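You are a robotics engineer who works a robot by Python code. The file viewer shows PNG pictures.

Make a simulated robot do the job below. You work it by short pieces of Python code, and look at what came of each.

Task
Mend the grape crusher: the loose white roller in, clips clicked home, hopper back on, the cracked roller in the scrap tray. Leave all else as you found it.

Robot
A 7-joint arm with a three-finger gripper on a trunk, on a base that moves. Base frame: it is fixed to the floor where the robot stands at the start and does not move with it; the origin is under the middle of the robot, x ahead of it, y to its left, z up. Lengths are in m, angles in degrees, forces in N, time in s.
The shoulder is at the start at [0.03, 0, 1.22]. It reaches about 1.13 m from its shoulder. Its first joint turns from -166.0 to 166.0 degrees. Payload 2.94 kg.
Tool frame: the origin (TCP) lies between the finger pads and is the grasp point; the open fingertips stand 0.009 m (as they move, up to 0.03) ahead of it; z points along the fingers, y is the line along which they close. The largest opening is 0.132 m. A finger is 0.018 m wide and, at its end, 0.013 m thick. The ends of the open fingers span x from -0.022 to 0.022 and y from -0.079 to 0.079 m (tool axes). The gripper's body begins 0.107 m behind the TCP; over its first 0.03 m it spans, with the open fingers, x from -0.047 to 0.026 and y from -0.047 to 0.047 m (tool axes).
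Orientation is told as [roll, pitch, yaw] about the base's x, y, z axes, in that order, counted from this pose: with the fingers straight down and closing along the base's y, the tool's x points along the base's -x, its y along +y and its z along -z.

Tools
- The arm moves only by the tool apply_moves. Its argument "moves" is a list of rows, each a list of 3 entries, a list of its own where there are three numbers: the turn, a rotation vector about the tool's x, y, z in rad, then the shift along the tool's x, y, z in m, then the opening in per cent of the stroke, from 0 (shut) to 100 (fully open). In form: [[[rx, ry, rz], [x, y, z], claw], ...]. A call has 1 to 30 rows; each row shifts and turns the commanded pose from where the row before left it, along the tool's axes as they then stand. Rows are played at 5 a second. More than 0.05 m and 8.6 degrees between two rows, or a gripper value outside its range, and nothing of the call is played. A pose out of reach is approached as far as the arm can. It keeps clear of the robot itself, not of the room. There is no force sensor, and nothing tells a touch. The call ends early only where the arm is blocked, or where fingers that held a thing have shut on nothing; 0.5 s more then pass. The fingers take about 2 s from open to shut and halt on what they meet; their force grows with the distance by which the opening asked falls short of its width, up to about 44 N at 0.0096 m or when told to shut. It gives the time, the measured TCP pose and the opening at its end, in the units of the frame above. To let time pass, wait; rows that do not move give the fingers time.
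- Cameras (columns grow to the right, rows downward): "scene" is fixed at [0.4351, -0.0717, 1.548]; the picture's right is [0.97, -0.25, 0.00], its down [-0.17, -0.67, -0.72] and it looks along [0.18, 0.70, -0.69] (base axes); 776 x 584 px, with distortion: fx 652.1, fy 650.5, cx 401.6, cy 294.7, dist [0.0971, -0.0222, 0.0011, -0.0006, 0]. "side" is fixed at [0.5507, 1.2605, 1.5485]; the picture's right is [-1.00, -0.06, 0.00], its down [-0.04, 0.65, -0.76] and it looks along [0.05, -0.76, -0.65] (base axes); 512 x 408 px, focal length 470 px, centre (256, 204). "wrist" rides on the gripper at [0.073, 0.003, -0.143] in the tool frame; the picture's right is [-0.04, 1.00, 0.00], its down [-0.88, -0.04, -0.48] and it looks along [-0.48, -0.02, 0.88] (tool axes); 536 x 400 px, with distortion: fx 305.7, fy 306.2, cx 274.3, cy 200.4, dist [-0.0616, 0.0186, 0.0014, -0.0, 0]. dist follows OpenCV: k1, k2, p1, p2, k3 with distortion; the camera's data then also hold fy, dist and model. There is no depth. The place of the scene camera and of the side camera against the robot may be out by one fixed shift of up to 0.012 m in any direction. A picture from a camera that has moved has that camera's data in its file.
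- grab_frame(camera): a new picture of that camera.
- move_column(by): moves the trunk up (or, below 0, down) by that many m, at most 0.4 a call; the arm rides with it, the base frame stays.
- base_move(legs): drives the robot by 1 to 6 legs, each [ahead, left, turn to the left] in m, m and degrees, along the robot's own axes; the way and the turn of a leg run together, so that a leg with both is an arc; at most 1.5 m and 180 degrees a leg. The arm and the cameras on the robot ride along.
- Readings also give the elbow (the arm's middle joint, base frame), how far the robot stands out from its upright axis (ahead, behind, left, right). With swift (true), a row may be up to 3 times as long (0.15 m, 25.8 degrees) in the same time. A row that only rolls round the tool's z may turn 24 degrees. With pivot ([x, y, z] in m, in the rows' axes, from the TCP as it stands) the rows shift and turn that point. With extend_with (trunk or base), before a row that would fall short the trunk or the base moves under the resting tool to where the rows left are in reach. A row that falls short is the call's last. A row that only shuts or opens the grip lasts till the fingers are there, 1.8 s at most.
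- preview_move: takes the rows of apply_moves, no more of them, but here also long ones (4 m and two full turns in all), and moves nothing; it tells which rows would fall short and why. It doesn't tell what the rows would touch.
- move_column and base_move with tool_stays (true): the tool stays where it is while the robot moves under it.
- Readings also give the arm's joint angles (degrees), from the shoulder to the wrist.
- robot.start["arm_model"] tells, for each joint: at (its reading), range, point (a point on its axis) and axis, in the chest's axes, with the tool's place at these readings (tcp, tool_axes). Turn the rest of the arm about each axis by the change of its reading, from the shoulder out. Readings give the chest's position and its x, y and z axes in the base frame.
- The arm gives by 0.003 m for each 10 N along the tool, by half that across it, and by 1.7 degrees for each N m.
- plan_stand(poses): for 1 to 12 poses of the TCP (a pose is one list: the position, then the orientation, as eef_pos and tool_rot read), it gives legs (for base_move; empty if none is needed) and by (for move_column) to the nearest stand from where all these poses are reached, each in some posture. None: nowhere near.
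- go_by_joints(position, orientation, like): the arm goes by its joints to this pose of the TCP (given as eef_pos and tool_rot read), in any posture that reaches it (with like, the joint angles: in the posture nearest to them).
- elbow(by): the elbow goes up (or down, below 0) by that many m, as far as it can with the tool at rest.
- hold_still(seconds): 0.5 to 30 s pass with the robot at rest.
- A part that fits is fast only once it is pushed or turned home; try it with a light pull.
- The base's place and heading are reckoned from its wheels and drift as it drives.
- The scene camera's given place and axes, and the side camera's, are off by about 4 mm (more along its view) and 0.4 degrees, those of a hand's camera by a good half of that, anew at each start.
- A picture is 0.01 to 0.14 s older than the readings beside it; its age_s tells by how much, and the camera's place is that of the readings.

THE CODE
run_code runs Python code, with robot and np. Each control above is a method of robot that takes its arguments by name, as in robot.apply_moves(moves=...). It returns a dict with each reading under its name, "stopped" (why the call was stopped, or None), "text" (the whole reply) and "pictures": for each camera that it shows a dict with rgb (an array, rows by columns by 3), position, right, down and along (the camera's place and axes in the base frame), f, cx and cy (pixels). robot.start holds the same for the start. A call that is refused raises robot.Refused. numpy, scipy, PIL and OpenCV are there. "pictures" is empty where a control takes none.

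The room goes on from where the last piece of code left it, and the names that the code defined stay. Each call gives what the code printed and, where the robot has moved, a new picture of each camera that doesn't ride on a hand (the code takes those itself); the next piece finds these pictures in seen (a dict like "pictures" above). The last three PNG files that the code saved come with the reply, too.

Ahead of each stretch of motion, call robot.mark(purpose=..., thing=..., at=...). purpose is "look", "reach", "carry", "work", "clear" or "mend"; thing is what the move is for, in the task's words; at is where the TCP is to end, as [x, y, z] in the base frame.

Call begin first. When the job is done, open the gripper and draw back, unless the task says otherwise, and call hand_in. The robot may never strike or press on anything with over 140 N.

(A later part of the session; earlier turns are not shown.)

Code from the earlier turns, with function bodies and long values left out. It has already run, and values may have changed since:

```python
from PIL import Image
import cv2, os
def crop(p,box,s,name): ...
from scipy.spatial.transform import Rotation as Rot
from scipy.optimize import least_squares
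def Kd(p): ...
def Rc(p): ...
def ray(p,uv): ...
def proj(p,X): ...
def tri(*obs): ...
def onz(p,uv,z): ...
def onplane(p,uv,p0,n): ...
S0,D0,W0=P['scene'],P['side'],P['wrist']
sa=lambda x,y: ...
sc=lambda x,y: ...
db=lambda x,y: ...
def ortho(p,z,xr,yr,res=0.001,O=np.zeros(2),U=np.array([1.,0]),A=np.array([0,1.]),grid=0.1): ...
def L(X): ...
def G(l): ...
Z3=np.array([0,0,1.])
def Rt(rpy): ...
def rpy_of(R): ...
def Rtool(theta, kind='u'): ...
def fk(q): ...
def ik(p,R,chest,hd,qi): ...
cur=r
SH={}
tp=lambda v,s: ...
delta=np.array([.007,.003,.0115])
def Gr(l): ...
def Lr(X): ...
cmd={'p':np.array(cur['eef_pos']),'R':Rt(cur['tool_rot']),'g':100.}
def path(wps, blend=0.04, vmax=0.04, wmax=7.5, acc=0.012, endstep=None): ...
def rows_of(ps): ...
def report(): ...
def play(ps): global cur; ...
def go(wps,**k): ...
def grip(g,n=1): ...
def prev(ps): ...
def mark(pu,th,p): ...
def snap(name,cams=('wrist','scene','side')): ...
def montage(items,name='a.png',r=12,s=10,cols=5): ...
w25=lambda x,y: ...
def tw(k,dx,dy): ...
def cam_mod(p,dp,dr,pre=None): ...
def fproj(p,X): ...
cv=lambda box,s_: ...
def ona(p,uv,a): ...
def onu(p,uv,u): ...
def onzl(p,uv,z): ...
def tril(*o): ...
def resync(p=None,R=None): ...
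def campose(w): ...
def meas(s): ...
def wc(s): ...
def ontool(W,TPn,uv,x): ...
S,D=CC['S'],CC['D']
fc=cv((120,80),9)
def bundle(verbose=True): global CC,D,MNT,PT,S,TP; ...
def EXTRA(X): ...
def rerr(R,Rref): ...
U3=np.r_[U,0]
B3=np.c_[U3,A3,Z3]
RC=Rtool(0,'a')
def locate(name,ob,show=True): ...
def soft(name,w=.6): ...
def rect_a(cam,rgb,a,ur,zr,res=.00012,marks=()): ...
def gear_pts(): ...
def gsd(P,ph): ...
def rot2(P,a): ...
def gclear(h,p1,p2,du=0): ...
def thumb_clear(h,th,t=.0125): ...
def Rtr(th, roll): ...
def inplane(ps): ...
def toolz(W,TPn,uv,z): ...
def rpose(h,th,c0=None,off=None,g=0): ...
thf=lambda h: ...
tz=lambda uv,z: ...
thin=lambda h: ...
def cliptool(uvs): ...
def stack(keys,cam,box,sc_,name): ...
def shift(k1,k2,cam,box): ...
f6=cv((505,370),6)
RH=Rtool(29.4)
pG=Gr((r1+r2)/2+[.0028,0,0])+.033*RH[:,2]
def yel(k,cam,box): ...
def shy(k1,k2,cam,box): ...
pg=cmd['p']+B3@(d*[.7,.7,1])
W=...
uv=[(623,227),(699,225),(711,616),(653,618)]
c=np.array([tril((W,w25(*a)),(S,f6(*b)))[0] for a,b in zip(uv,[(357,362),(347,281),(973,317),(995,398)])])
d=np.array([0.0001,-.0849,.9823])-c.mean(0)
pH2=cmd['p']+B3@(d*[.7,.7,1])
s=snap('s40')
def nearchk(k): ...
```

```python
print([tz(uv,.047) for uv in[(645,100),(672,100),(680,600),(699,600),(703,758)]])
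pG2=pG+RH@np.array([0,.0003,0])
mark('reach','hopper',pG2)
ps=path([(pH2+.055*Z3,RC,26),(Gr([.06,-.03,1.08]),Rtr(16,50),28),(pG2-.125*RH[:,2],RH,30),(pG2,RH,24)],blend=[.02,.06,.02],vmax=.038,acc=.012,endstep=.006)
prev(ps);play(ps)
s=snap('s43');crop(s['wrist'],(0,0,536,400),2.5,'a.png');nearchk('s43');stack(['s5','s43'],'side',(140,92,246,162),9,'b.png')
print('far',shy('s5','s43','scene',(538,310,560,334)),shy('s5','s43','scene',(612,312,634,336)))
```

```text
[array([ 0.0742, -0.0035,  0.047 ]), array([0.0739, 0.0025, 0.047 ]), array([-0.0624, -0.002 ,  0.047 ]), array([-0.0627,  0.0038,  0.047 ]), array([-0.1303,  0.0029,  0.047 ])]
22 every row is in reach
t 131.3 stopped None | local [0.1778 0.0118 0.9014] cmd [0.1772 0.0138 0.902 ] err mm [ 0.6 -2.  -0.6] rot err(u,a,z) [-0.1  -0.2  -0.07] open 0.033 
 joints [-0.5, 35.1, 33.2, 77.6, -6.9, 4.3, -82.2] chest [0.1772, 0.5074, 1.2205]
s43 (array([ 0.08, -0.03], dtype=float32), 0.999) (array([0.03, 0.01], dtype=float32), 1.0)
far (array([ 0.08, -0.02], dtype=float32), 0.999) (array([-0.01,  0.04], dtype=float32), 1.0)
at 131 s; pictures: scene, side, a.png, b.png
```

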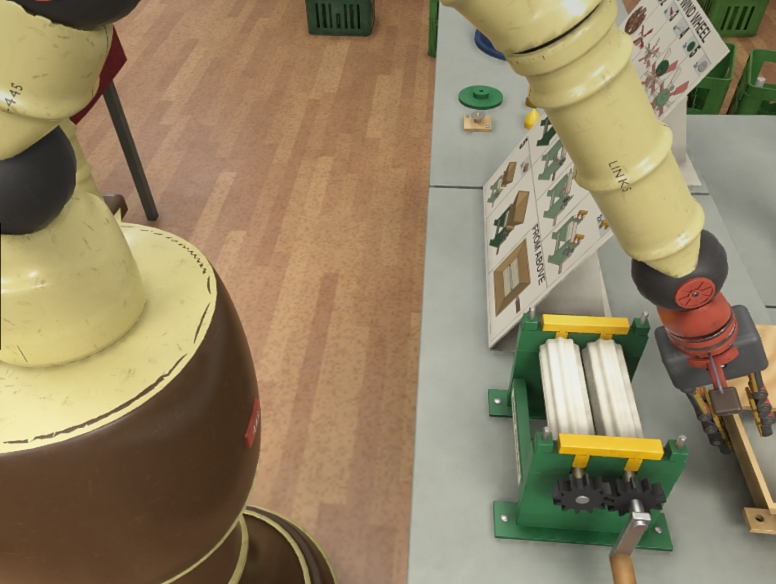

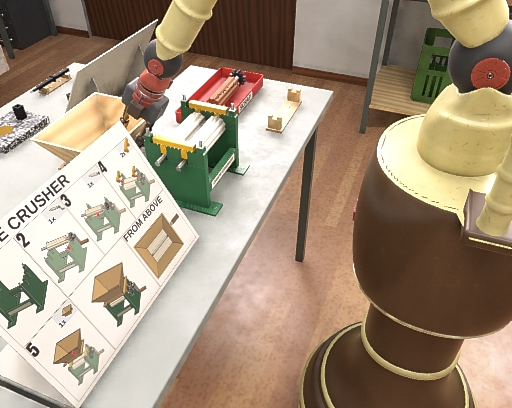

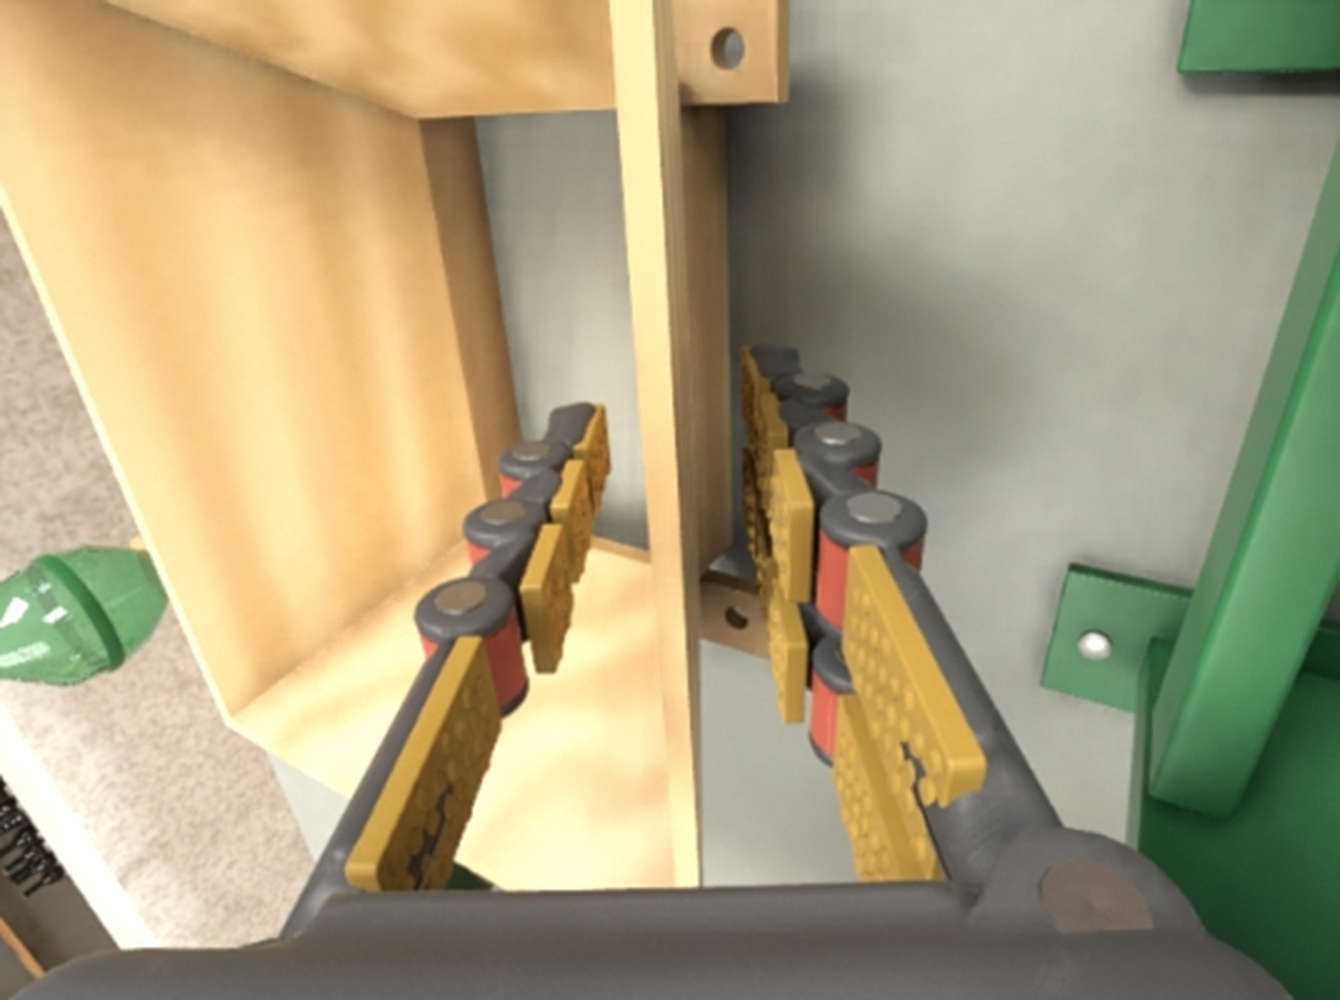

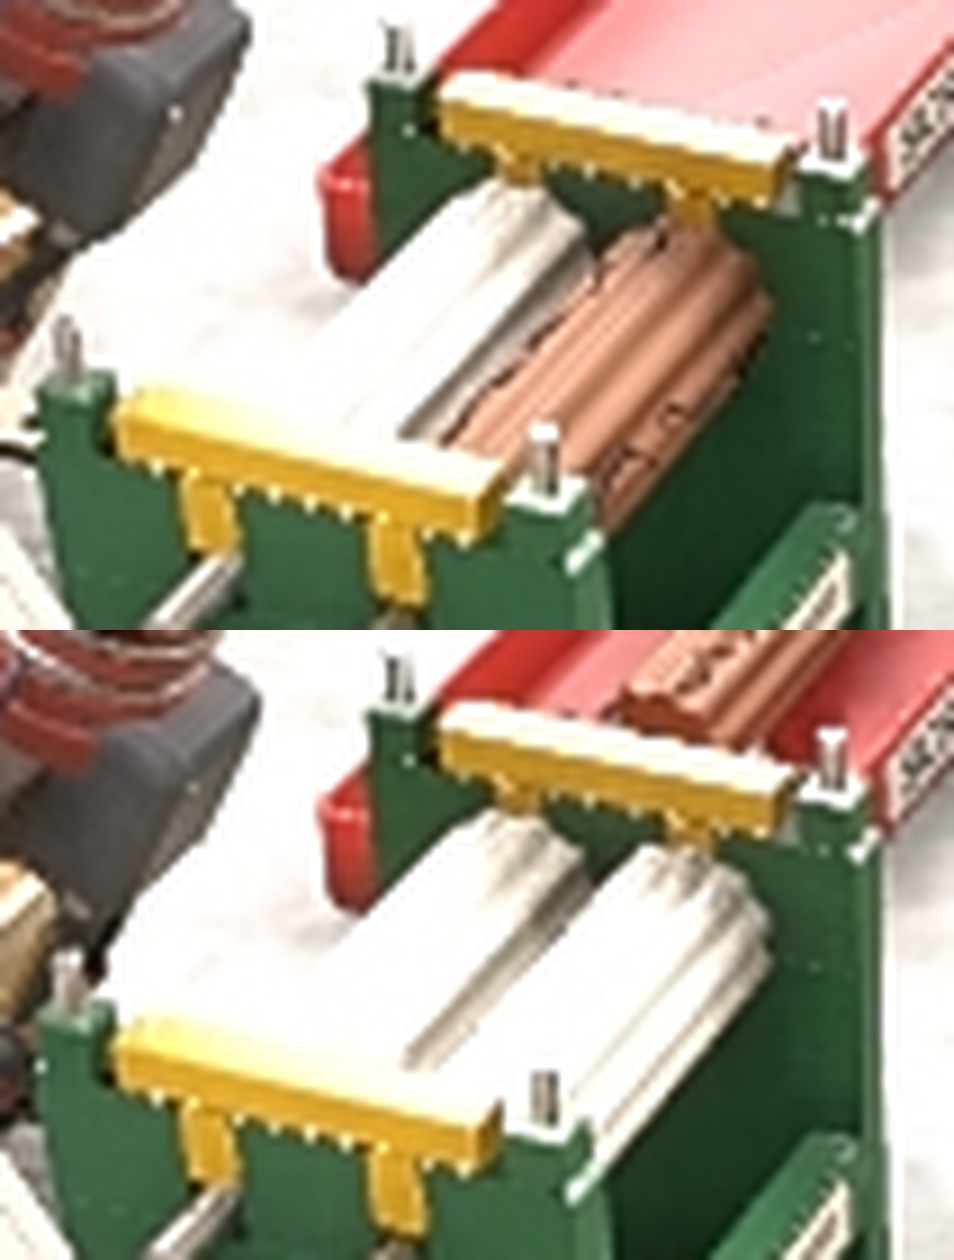

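```python
grip(0);assert .004<cur['opening']<.007
pHome=pG2+B3@np.array([-.2621,-.0138,.158]);print(Lr(pHome))
mark('carry','hopper',pHome)
RH2=Rtool(29.9)
ps=path([(pG2+.218*Z3,RH2,0),(pHome+.06*Z3,RH2,0),(pHome+.024*Z3,RH2,0)],blend=[.06,.02],vmax=.035,acc=.008,endstep=.005)
prev(ps);play(ps)
s=snap('s44');crop(s['wrist'],(0,0,536,400),2.5,'a.png');crop(s['scene'],(510,370,730,480),6,'b.png');crop(s['side'],(120,80,250,170),9,'c.png')
```

```text
t 132.8 stopped None | local [0.1761 0.014  0.9007] cmd [0.1772 0.0138 0.902 ] err mm [-1.1  0.1 -1.3] rot err(u,a,z) [-0.1   0.2  -0.17] open 0.0051 
 joints [-0.6, 35.3, 33.1, 77.5, -7.0, 4.6, -82.1] chest [0.1771, 0.5073, 1.2205]
[-0.0849  0.      1.06  ]
20 every row is in reach
t 137.6 stopped None | local [-0.0849 -0.0013  1.0831] cmd [-0.0849  0.      1.084 ] err mm [-0.  -1.3 -0.9] rot err(u,a,z) [-0.1   0.2  -0.07] open 0.0051 
 joints [0.8, -11.3, 36.5, 120.4, 1.6, 4.5, -91.9] chest [0.1728, 0.5085, 1.2195]
at 138 s; pictures: scene, side, a.png, b.png, c.png
```

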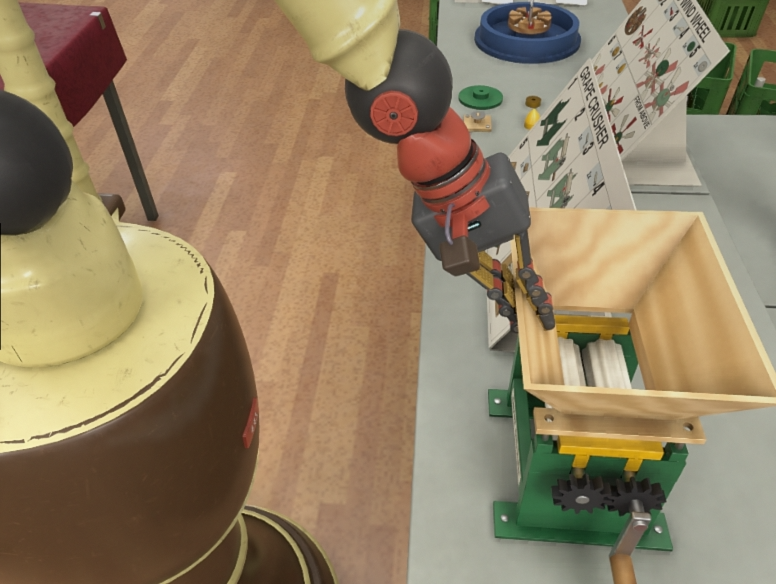

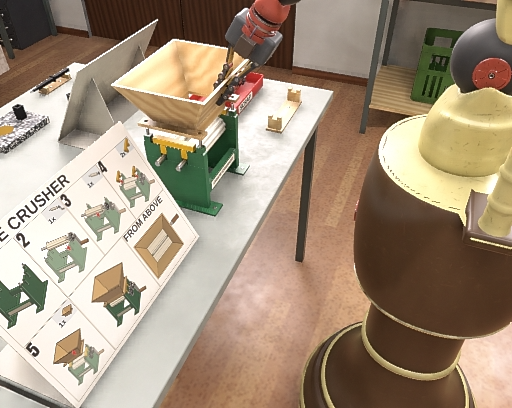

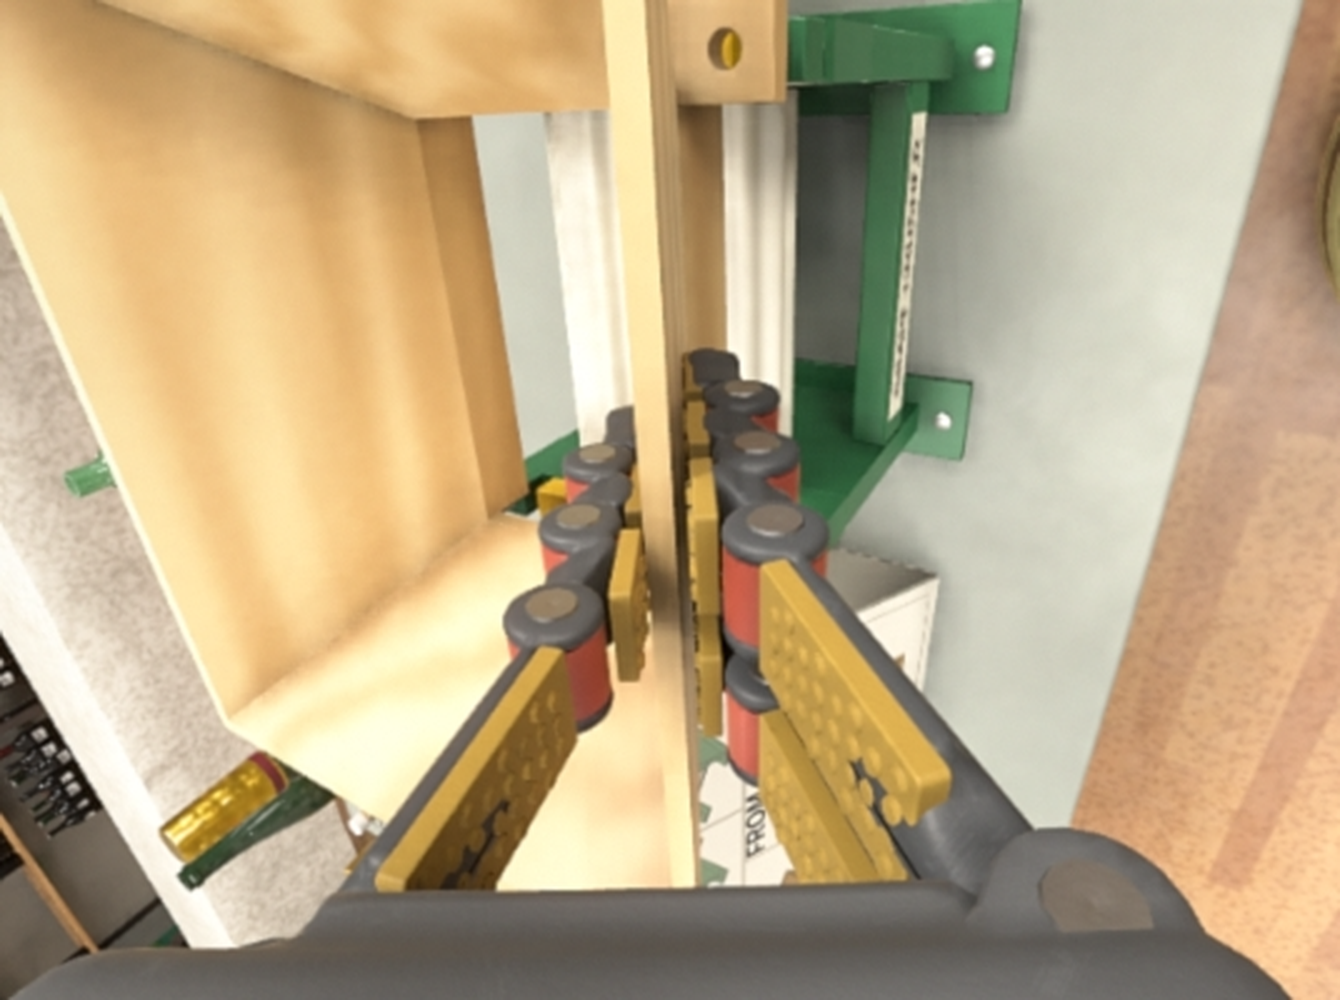

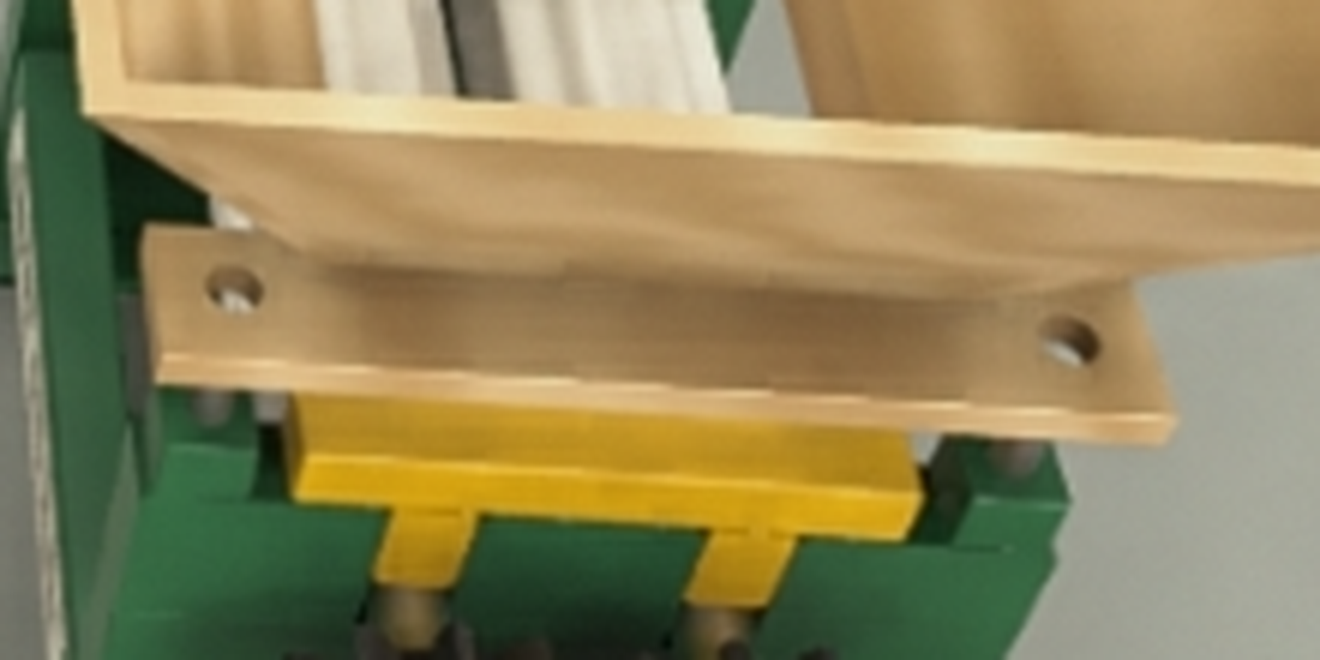

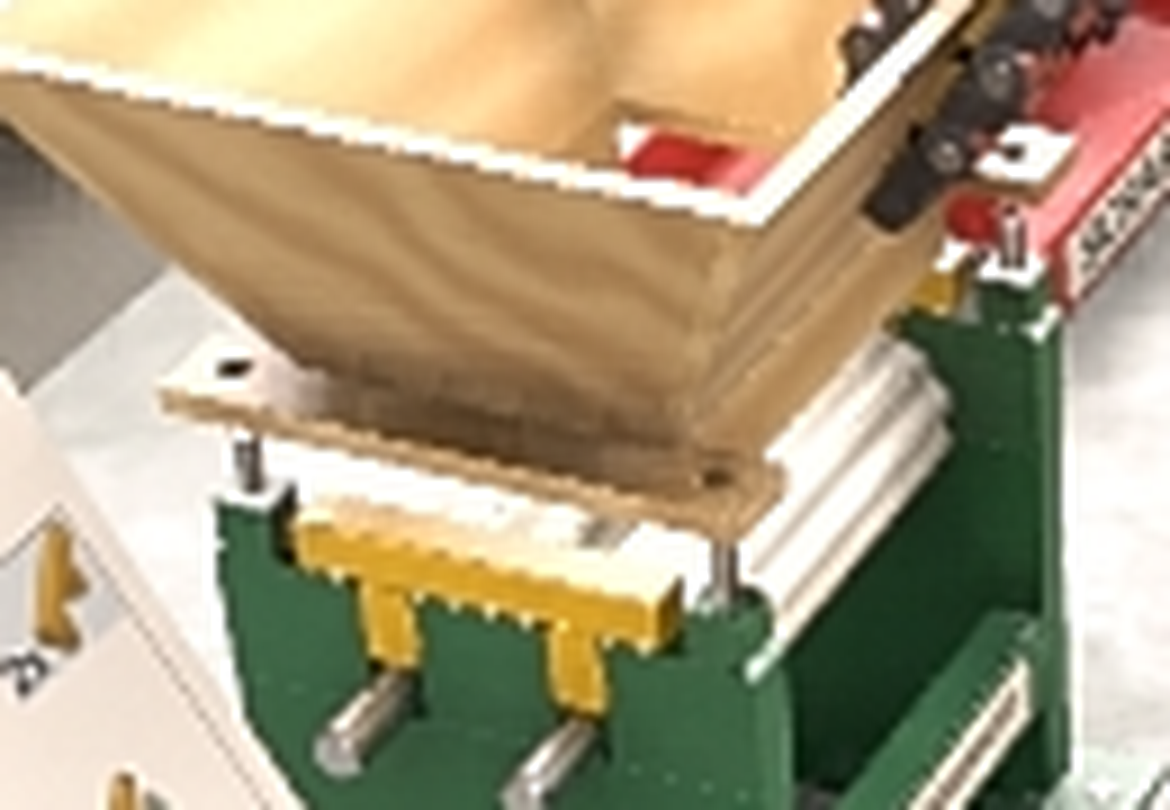

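```python
W=locate('s44',{'screw-y-x':w25(984,57),'screw+y-x':w25(943,421),'foot3':w25(1008,112),'foot2':w25(972,380),'foot+y-x corner':w25(962,459),'card corner':w25(940,575)})
g6=cv((510,370),6)
hole=lambda k:np.r_[PT[k][:2],.9902-delta[2]]
def track(cam,rgb0,rgb1,X,guess,r=7):
    u0=fproj(cam,X);u1=fproj(cam,X+guess)
    a=cv2.getRectSubPix(rgb0.astype('f4'),(2*r+1,2*r+1),tuple(map(float,u0)));best=None
    def cost(d):
        b=cv2.getRectSubPix(rgb1.astype('f4'),(2*r+1,2*r+1),tuple(map(float,u1+d)));return np.minimum(np.abs(a-b*(a.mean()/b.mean())**.3),25).mean()
    for st_,n in((.5,6),(.1,5)):
        c0=np.zeros(2) if best is None else best
        cand=[c0+st_*np.array([i,j]) for i in range(-n,n+1) for j in range(-n,n+1)];best=min(cand,key=cost)
    return u1+best,cost(best)
ob=[(S,hole('pinD'),g6(234,289)),(S,hole('pinC'),g6(1069,341)),(S,PT['fl1'],g6(157,357)),(S,PT['fl2'],g6(145,224)),(S,Gr(onzl(S,sc(1128,330),.9902)),g6(1177,417)),(S,PT['rim-y-x'],g6(86,115)),
(W,hole('pinD'),w25(725,48)),(W,PT['fl2'],w25(776,102)),(W,PT['rim+y+x'],w25(226,724)),(D,hole('pinB'),fc(233,369)),(D,hole('pinA'),fc(712,477)),(D,hole('pinD'),fc(1014,152))]
for cam,nm,P0,Xs in[(S,'scene',S0,[PT['rim+y+x'],Gr([.0442,.07,.994]),PT['rim-y-x']]),(D,'side',D0,[PT['rim-y+x'],PT['rim+y-x'],PT['rim+y+x']])]:
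    for X in Xs:
        uv,cst=track(cam,P0['rgb'],s[nm]['rgb'],X,.024*Z3,5);print(nm,Lr(X),uv-fproj(cam,X+.024*Z3),cst);ob.append((cam,X,uv))
c0=Gr([0,0,.987])
def fit(ob):
    f=lambda x:np.ravel([fproj(cam,c0+B3@x[:3]+Rot.from_rotvec(B3@x[3:]).apply(X-c0))-uv for cam,X,uv in ob])
    so=least_squares(f,np.r_[0,0,.024,0,0,0],x_scale=.001,loss='soft_l1',f_scale=.5);print('mm',so.x[:3]*1e3,'deg',np.degrees(so.x[3:]));print(so.fun.round(1));return so.x
xh=fit(ob)
```

```text
s44 tool [-0.0853  0.      1.0844] vs cmd mm [-0.4  0.   0.4] rot [ 0.05  0.27 -0.04] res [ 0.1  0.   0.4 -0.6 -0.2 -0.1  0.1  0.7  0.   0.1 -0.2  0.3]
scene [0.104  0.1276 1.089 ] [ 0.3 -1.7] 2.6391687
scene [0.0442 0.07   0.994 ] [ 0.2 -1.8] 3.960714
scene [-0.1036 -0.1277  1.0891] [-0.8 -1.8] 7.2572517
side [ 0.1033 -0.1285  1.0891] [ 0.1 -1.1] 6.3133082
side [-0.1036  0.1276  1.089 ] [ 0.  -0.2] 12.03952
side [0.104  0.1276 1.089 ] [3.5 1.6] 19.689459
mm [-0.3345 -0.0786 26.3923] deg [-0.1422 -0.2008 -0.0474]
[ 0.2  0.2 -0.2  0.2  0.5 -0.1  0.2  0.4  0.1 -0.2  0.1 -0.7  0.7  0.3  0.3 -0.3 -0.3 -0.1  0.4  0.4  0.8  0.5 -0.6  0.6 -0.2 -0.2  0.1  0.4  0.2 -0.2  0.
 -0.1  0.2 -0.5 -3.5 -2.7]
at 138 s; pictures: none, as the robot has not moved
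```

```python
pSeat=cmd['p']-B3@xh[:3]
go([(pSeat+.009*Z3,RH2,0)],vmax=.004,acc=.002)
s=snap('s45');crop(s['wrist'],(200,0,400,100),6,'a.png');crop(s['scene'],(510,370,730,480),6,'b.png');crop(s['side'],(120,80,250,170),9,'c.png')
```

```text
t 139.3 stopped None | local [-0.0847 -0.0005  1.0674] cmd [-0.0846  0.0001  1.0666] err mm [-0.1 -0.6  0.8] rot err(u,a,z) [-0.1   0.   -0.07] open 0.0051 
 joints [0.9, -9.8, 37.6, 120.2, 4.8, 2.0, -95.1] chest [0.1727, 0.5085, 1.2195]
at 139 s; pictures: scene, side, a.png, b.png, c.png
```

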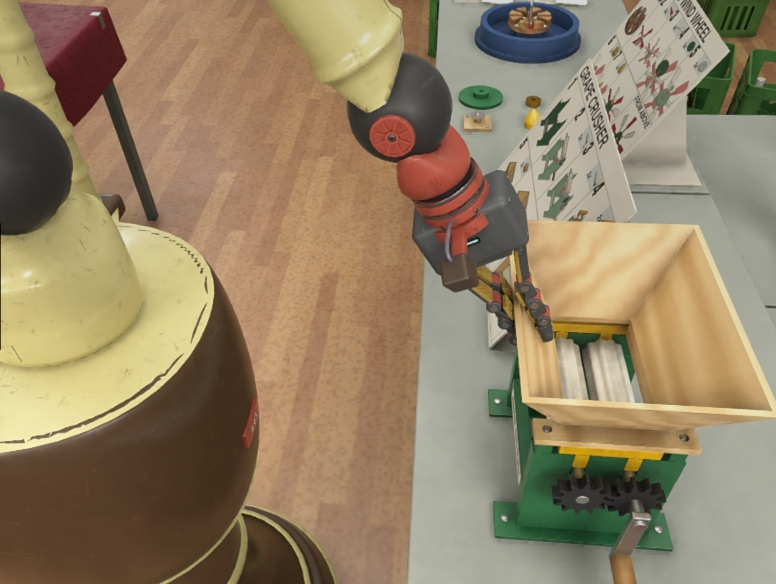

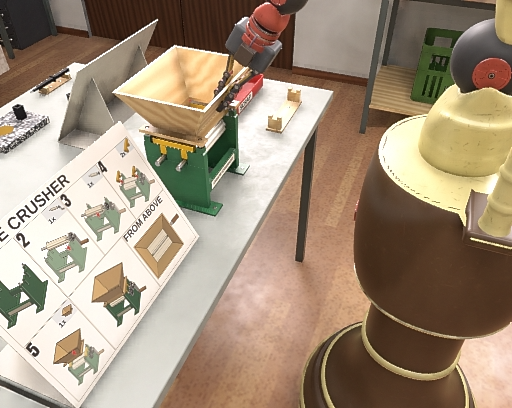

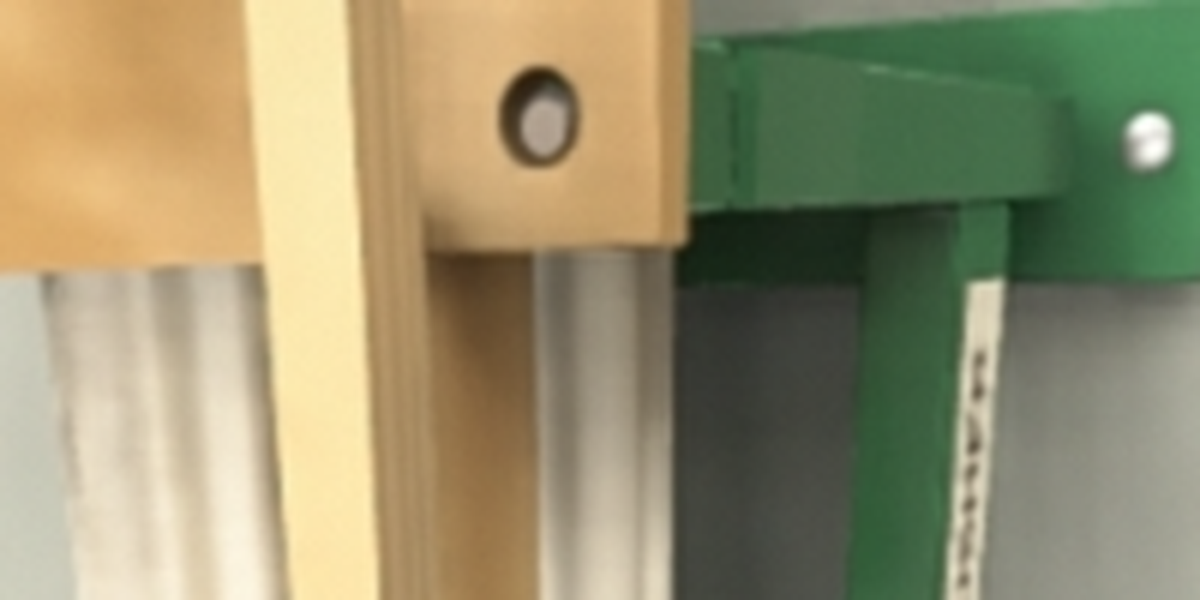

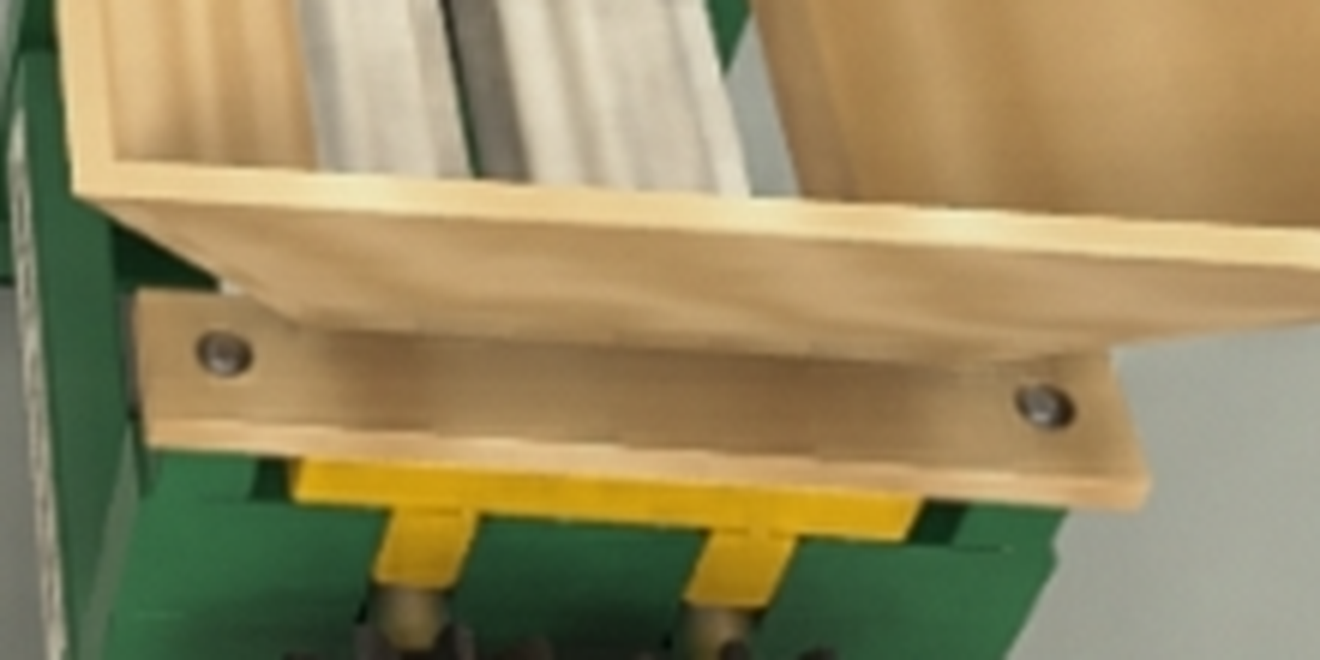

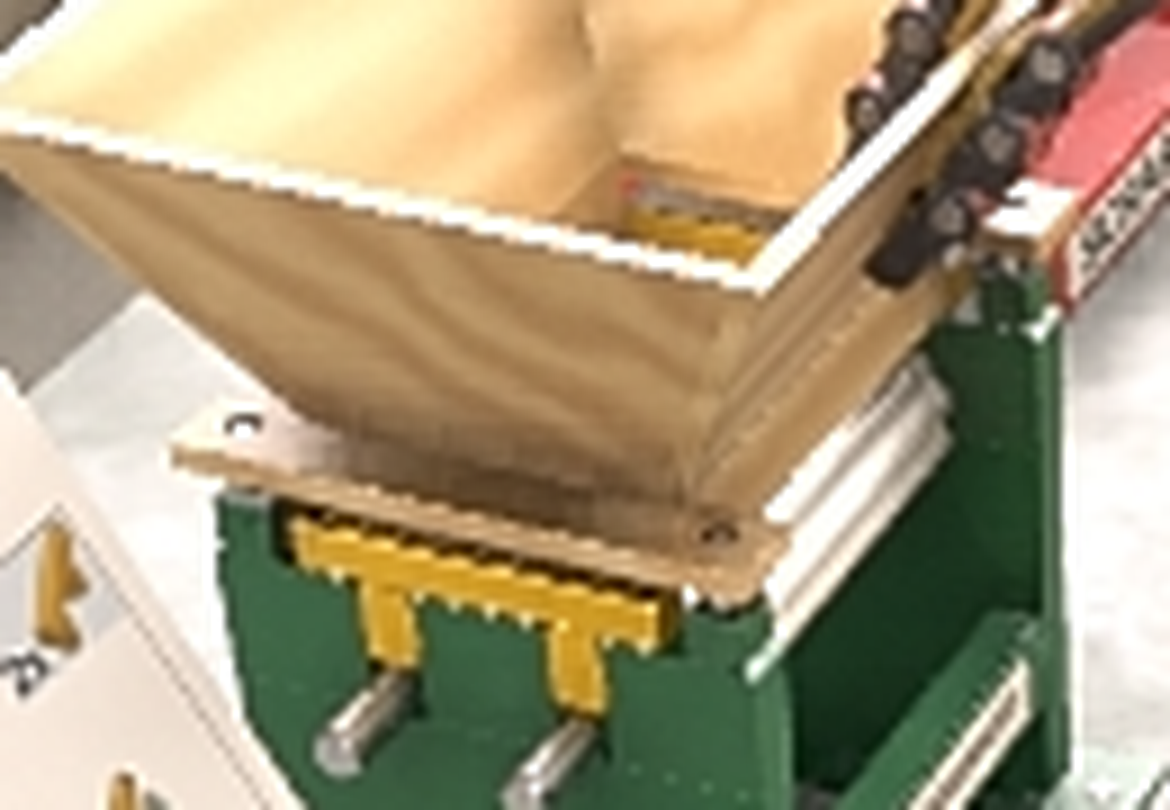

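```python
SH['s0']={'scene':S0,'side':D0}
RH3=Rtool(29.6)
go([(pSeat-.0022*Z3+.0003*U3,RH3,0)],vmax=.004,acc=.002,endstep=.0015)
s=snap('s46')
def hopchk(k): print(k,'flange L',shift('s0',k,'scene',(526,436,556,454)),'flange R',shift('s0',k,'scene',(688,440,704,464)),'rim far',shift('s0',k,'scene',(680,222,706,246)),'side rim',shift('s0',k,'side',(106,86,130,108)))
hopchk('s46');hopchk('s3')
stack(['s0','s46'],'scene',(515,395,715,480),6,'a.png');stack(['s0','s46'],'side',(130,95,250,165),9,'b.png')
```

```text
t 141.4 stopped None | local [-0.0846 -0.0016  1.0577] cmd [-0.0843  0.0001  1.0554] err mm [-0.4 -1.7  2.3] rot err(u,a,z) [-0.2  -0.4   0.03] open 0.0051 
 joints [0.9, -10.3, 40.4, 119.0, 6.1, 0.8, -96.5] chest [0.1725, 0.5085, 1.2195]
s46 flange L (array([0.24, 0.71], dtype=float32), 0.983) flange R (array([-0.39, -0.07], dtype=float32), 0.965) rim far (array([ 0.2, -0.1], dtype=float32), 0.903) side rim (array([ 0.17, -0.59], dtype=float32), 0.987)
Traceback (most recent call last):
  File "code71", line 7, in <module>
    hopchk('s46');hopchk('s3')
                  ~~~~~~^^^^^^
  File "code71", line 6, in hopchk
    def hopchk(k): print(k,'flange L',shift('s0',k,'scene',(526,436,556,454)),'flange R',shift('s0',k,'scene',(688,440,704,464)),'rim far',shift('s0',k,'scene',(680,222,706,246)),'side rim',shift('s0',k,'side',(106,86,130,108)))
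                                                                                         ~~~~~^^^^^^^^^^^^^^^^^^^^^^^^^^^^^^^^^^
  File "code54", line 5, in shift
    M=np.eye(2,3,dtype='f4');cc,M=cv2.findTransformECC(g(k1),g(k2),M,cv2.MOTION_TRANSLATION,(3,100,1e-6),None,3);return M[:,2].round(2),round(cc,3)
                                  ~~~~~~~~~~~~~~~~~~~~^^^^^^^^^^^^^^^^^^^^^^^^^^^^^^^^^^^^^^^^^^^^^^^^^^^^^^^^^^
cv2.error: OpenCV(4.12.0) /io/opencv/modules/video/src/ecc.cpp:589: error: (-7:Iterations do not converge) The algorithm stopped before its convergence. The correlation is going to be minimized. Images may be uncorrelated or non-overlapped in function 'findTransformECC'
at 141 s; pictures: scene, side
```

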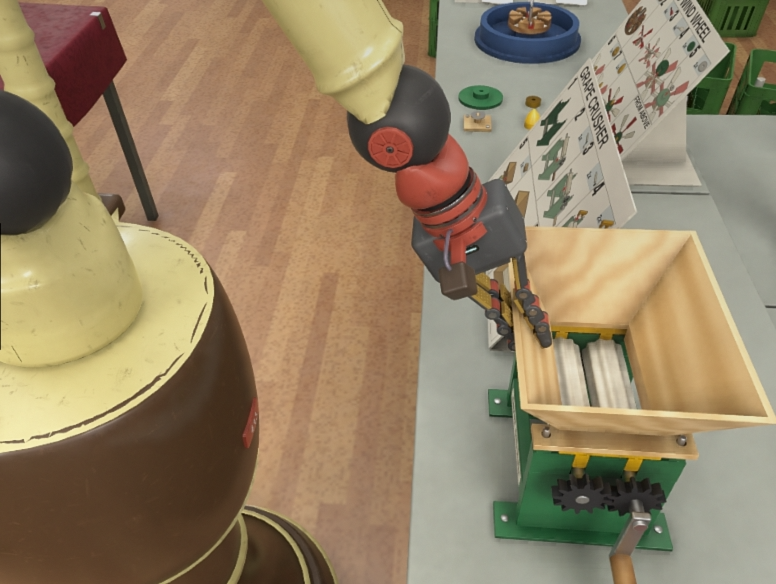

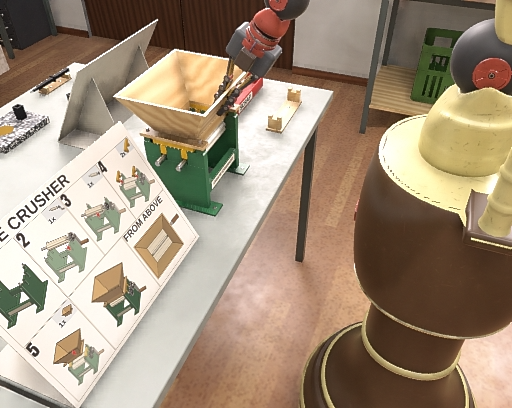

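```python
pOut=cmd['p']-.13*cmd['R'][:,2]
mark('clear','hopper',pOut)
grip(30)
s=snap('s47')
try: hopchk('s47')
except Exception as e: print(e)
stack(['s0','s47'],'scene',(515,395,715,480),6,'a.png');stack(['s0','s47'],'side',(130,95,250,165),9,'b.png');crop(s['wrist'],(0,0,536,400),2.5,'c.png')
```

```text
t 142.5 stopped None | local [-0.0847 -0.0009  1.0563] cmd [-0.0843  0.0001  1.0554] err mm [-0.4 -1.   0.9] rot err(u,a,z) [-0.1  -0.    0.13] open 0.04 
 joints [0.8, -9.6, 39.7, 119.1, 5.6, 1.1, -95.9] chest [0.1723, 0.5087, 1.2195]
s47 flange L (array([0.19, 0.73], dtype=float32), 0.986) flange R (array([-1.98,  0.25], dtype=float32), 0.757) rim far (array([0.04, 0.41], dtype=float32), 0.748) side rim (array([ 0.19, -0.17], dtype=float32), 0.985)
at 143 s; pictures: scene, side, a.png, b.png, c.png
```

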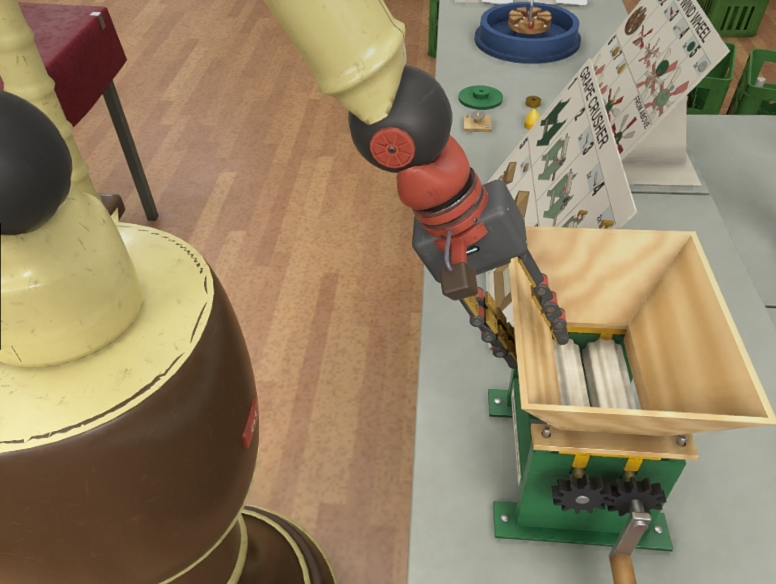

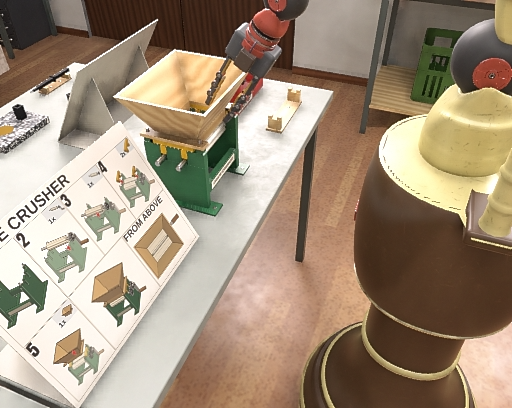

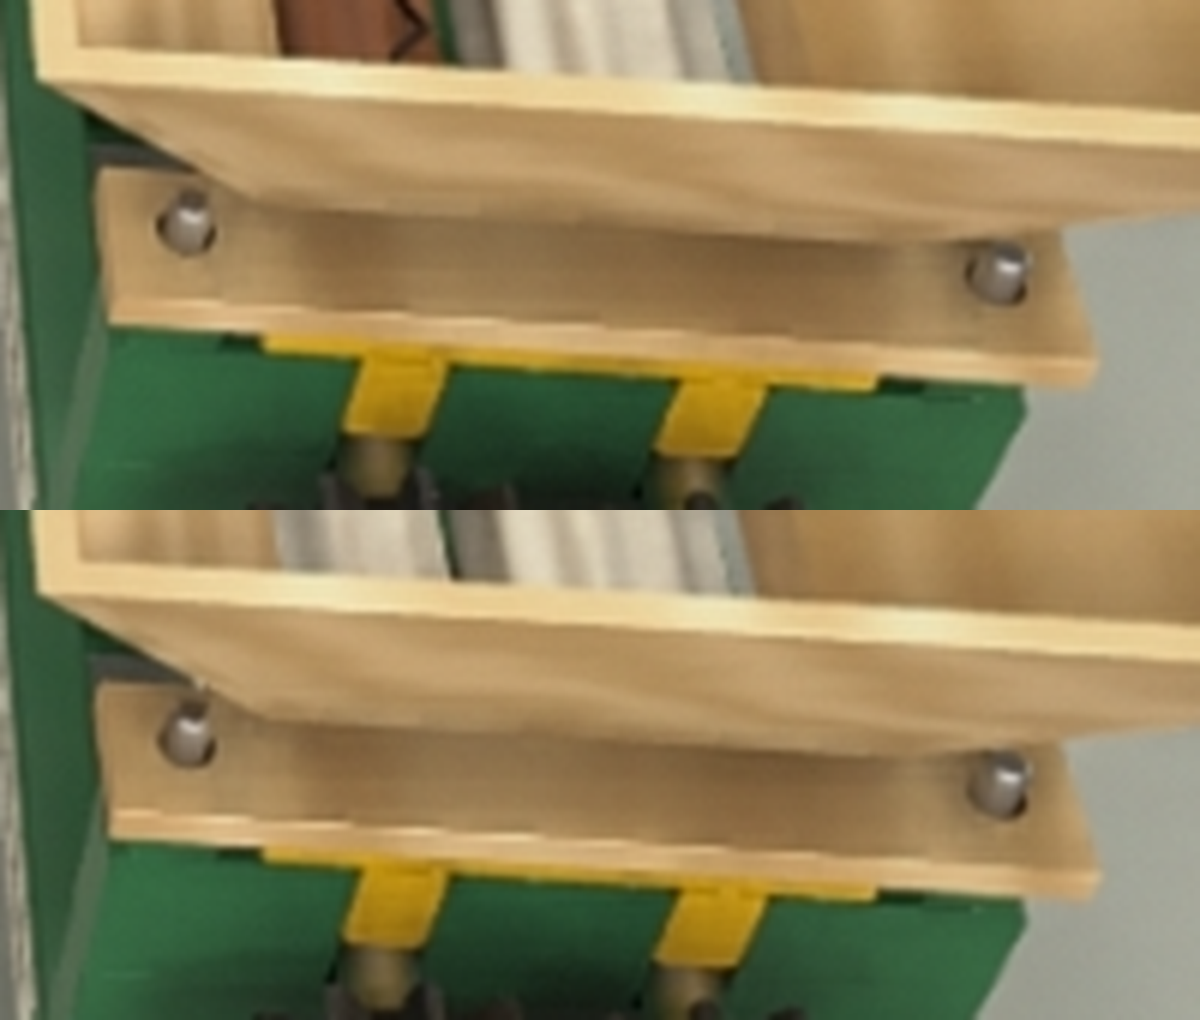

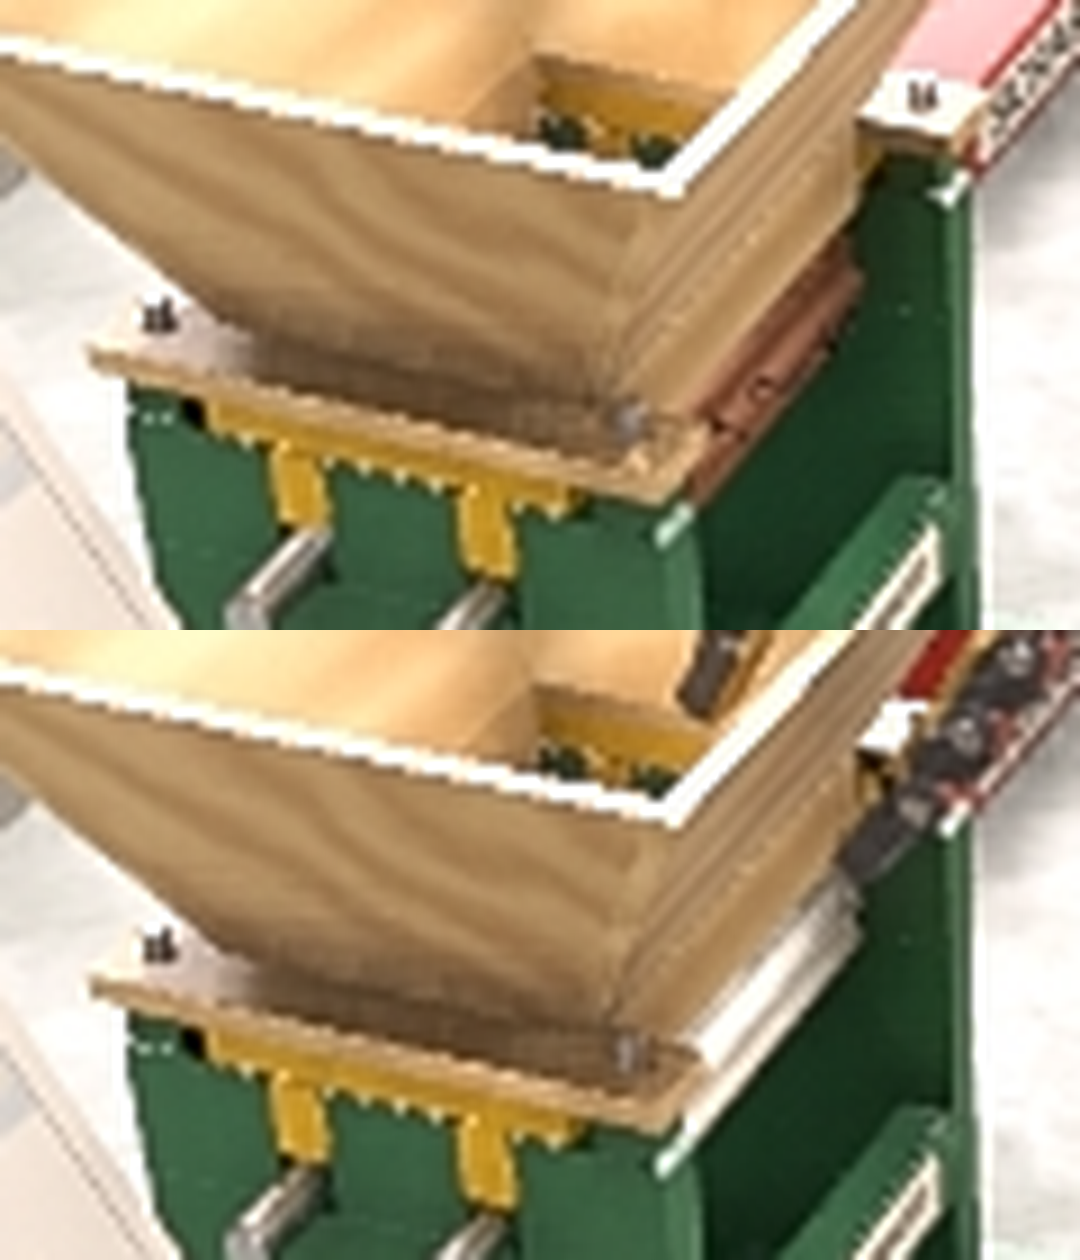

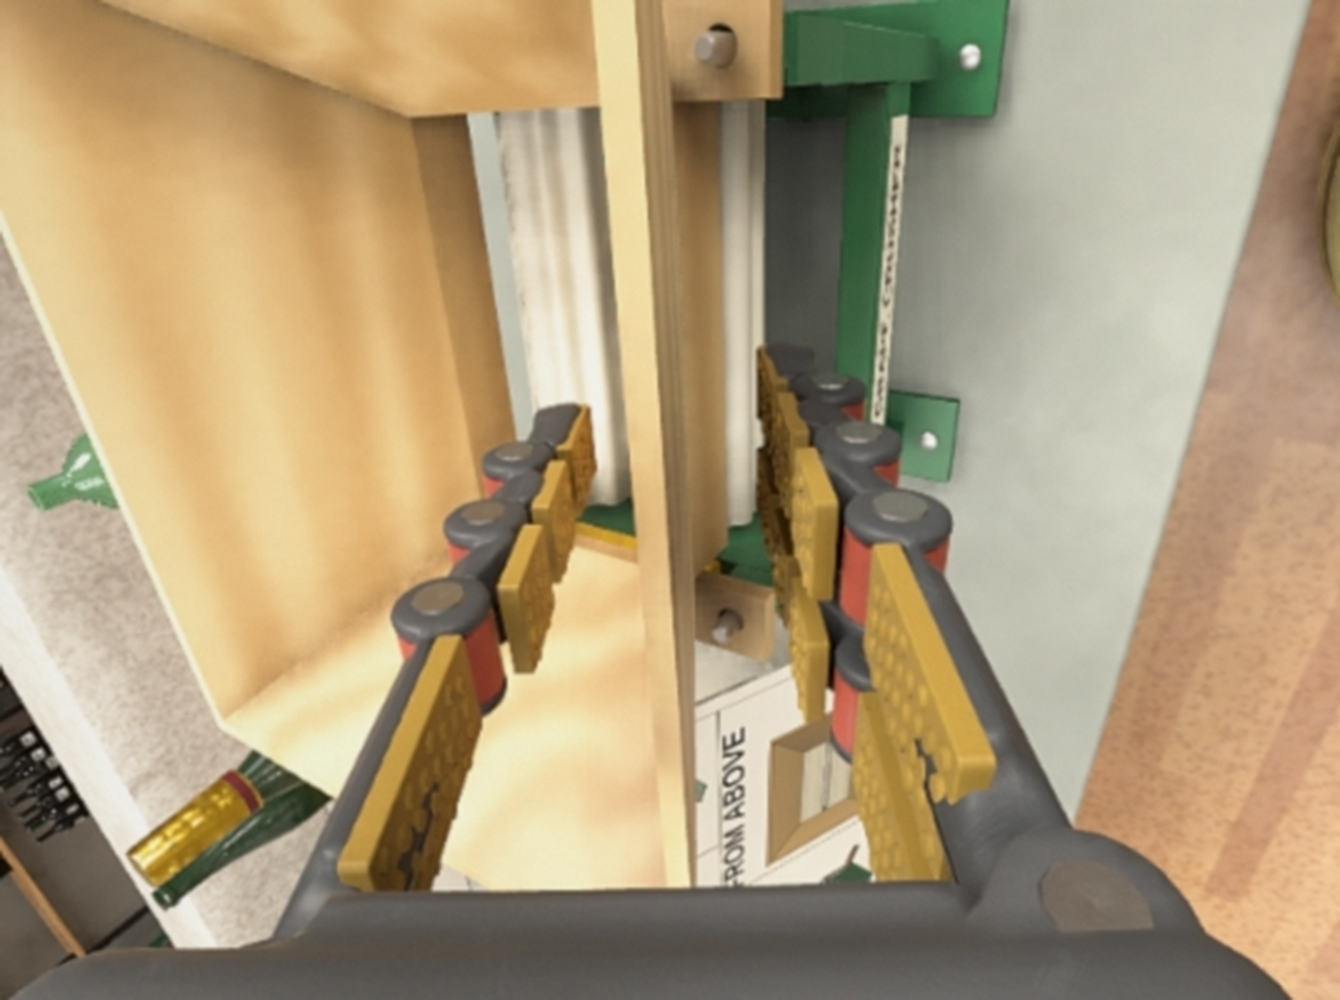

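```python
p1=cmd['p']-.08*cmd['R'][:,2];pEnd=p1+B3@np.array([-.025,0,.085])
mark('clear','hopper',pEnd)
ps=path([(p1,cmd['R'],55),(pEnd,Rtool(24),100)],blend=.03,vmax=.03,acc=.008)
prev(ps);play(ps)
s=snap('s48')
print('near clip legs',shy('s0','s48','scene',(566,456,594,471)),shy('s0','s48','scene',(618,460,646,474)),'far clip',shy('s0','s48','side',(156,146,194,163)))
dd=[]
for cam,P0 in(('scene',S0),('side',D0)):
    a=P0['rgb'].astype('f4');b=s[cam]['rgb'].astype('f4')
    dd.append(np.clip(np.abs(cv2.GaussianBlur(a-b,(0,0),.8))*4,0,255).astype('u1'))
Image.fromarray(np.hstack([dd[0],cv2.resize(dd[1],(733,584))])).save('a.png')
crop(s['scene'],(470,200,776,584),3,'b.png');crop(s['side'],(100,30,340,230),5,'c.png')
```

```text
9 every row is in reach
t 145.4 stopped None | local [-0.1472 -0.0002  1.2107] cmd [-0.1488  0.0001  1.2099] err mm [ 1.6 -0.3  0.8] rot err(u,a,z) [-0.1   0.1   0.03] open 0.1322 
 joints [0.9, -21.5, 21.6, 125.3, 0.1, 30.6, -90.6] chest [0.1724, 0.5093, 1.2189]
near clip legs (array([ 0.08, -0.02], dtype=float32), 0.999) (array([0.04, 0.06], dtype=float32), 1.0) far clip (array([0.04, 0.09], dtype=float32), 0.998)
at 145 s; pictures: scene, side, a.png, b.png, c.png
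```

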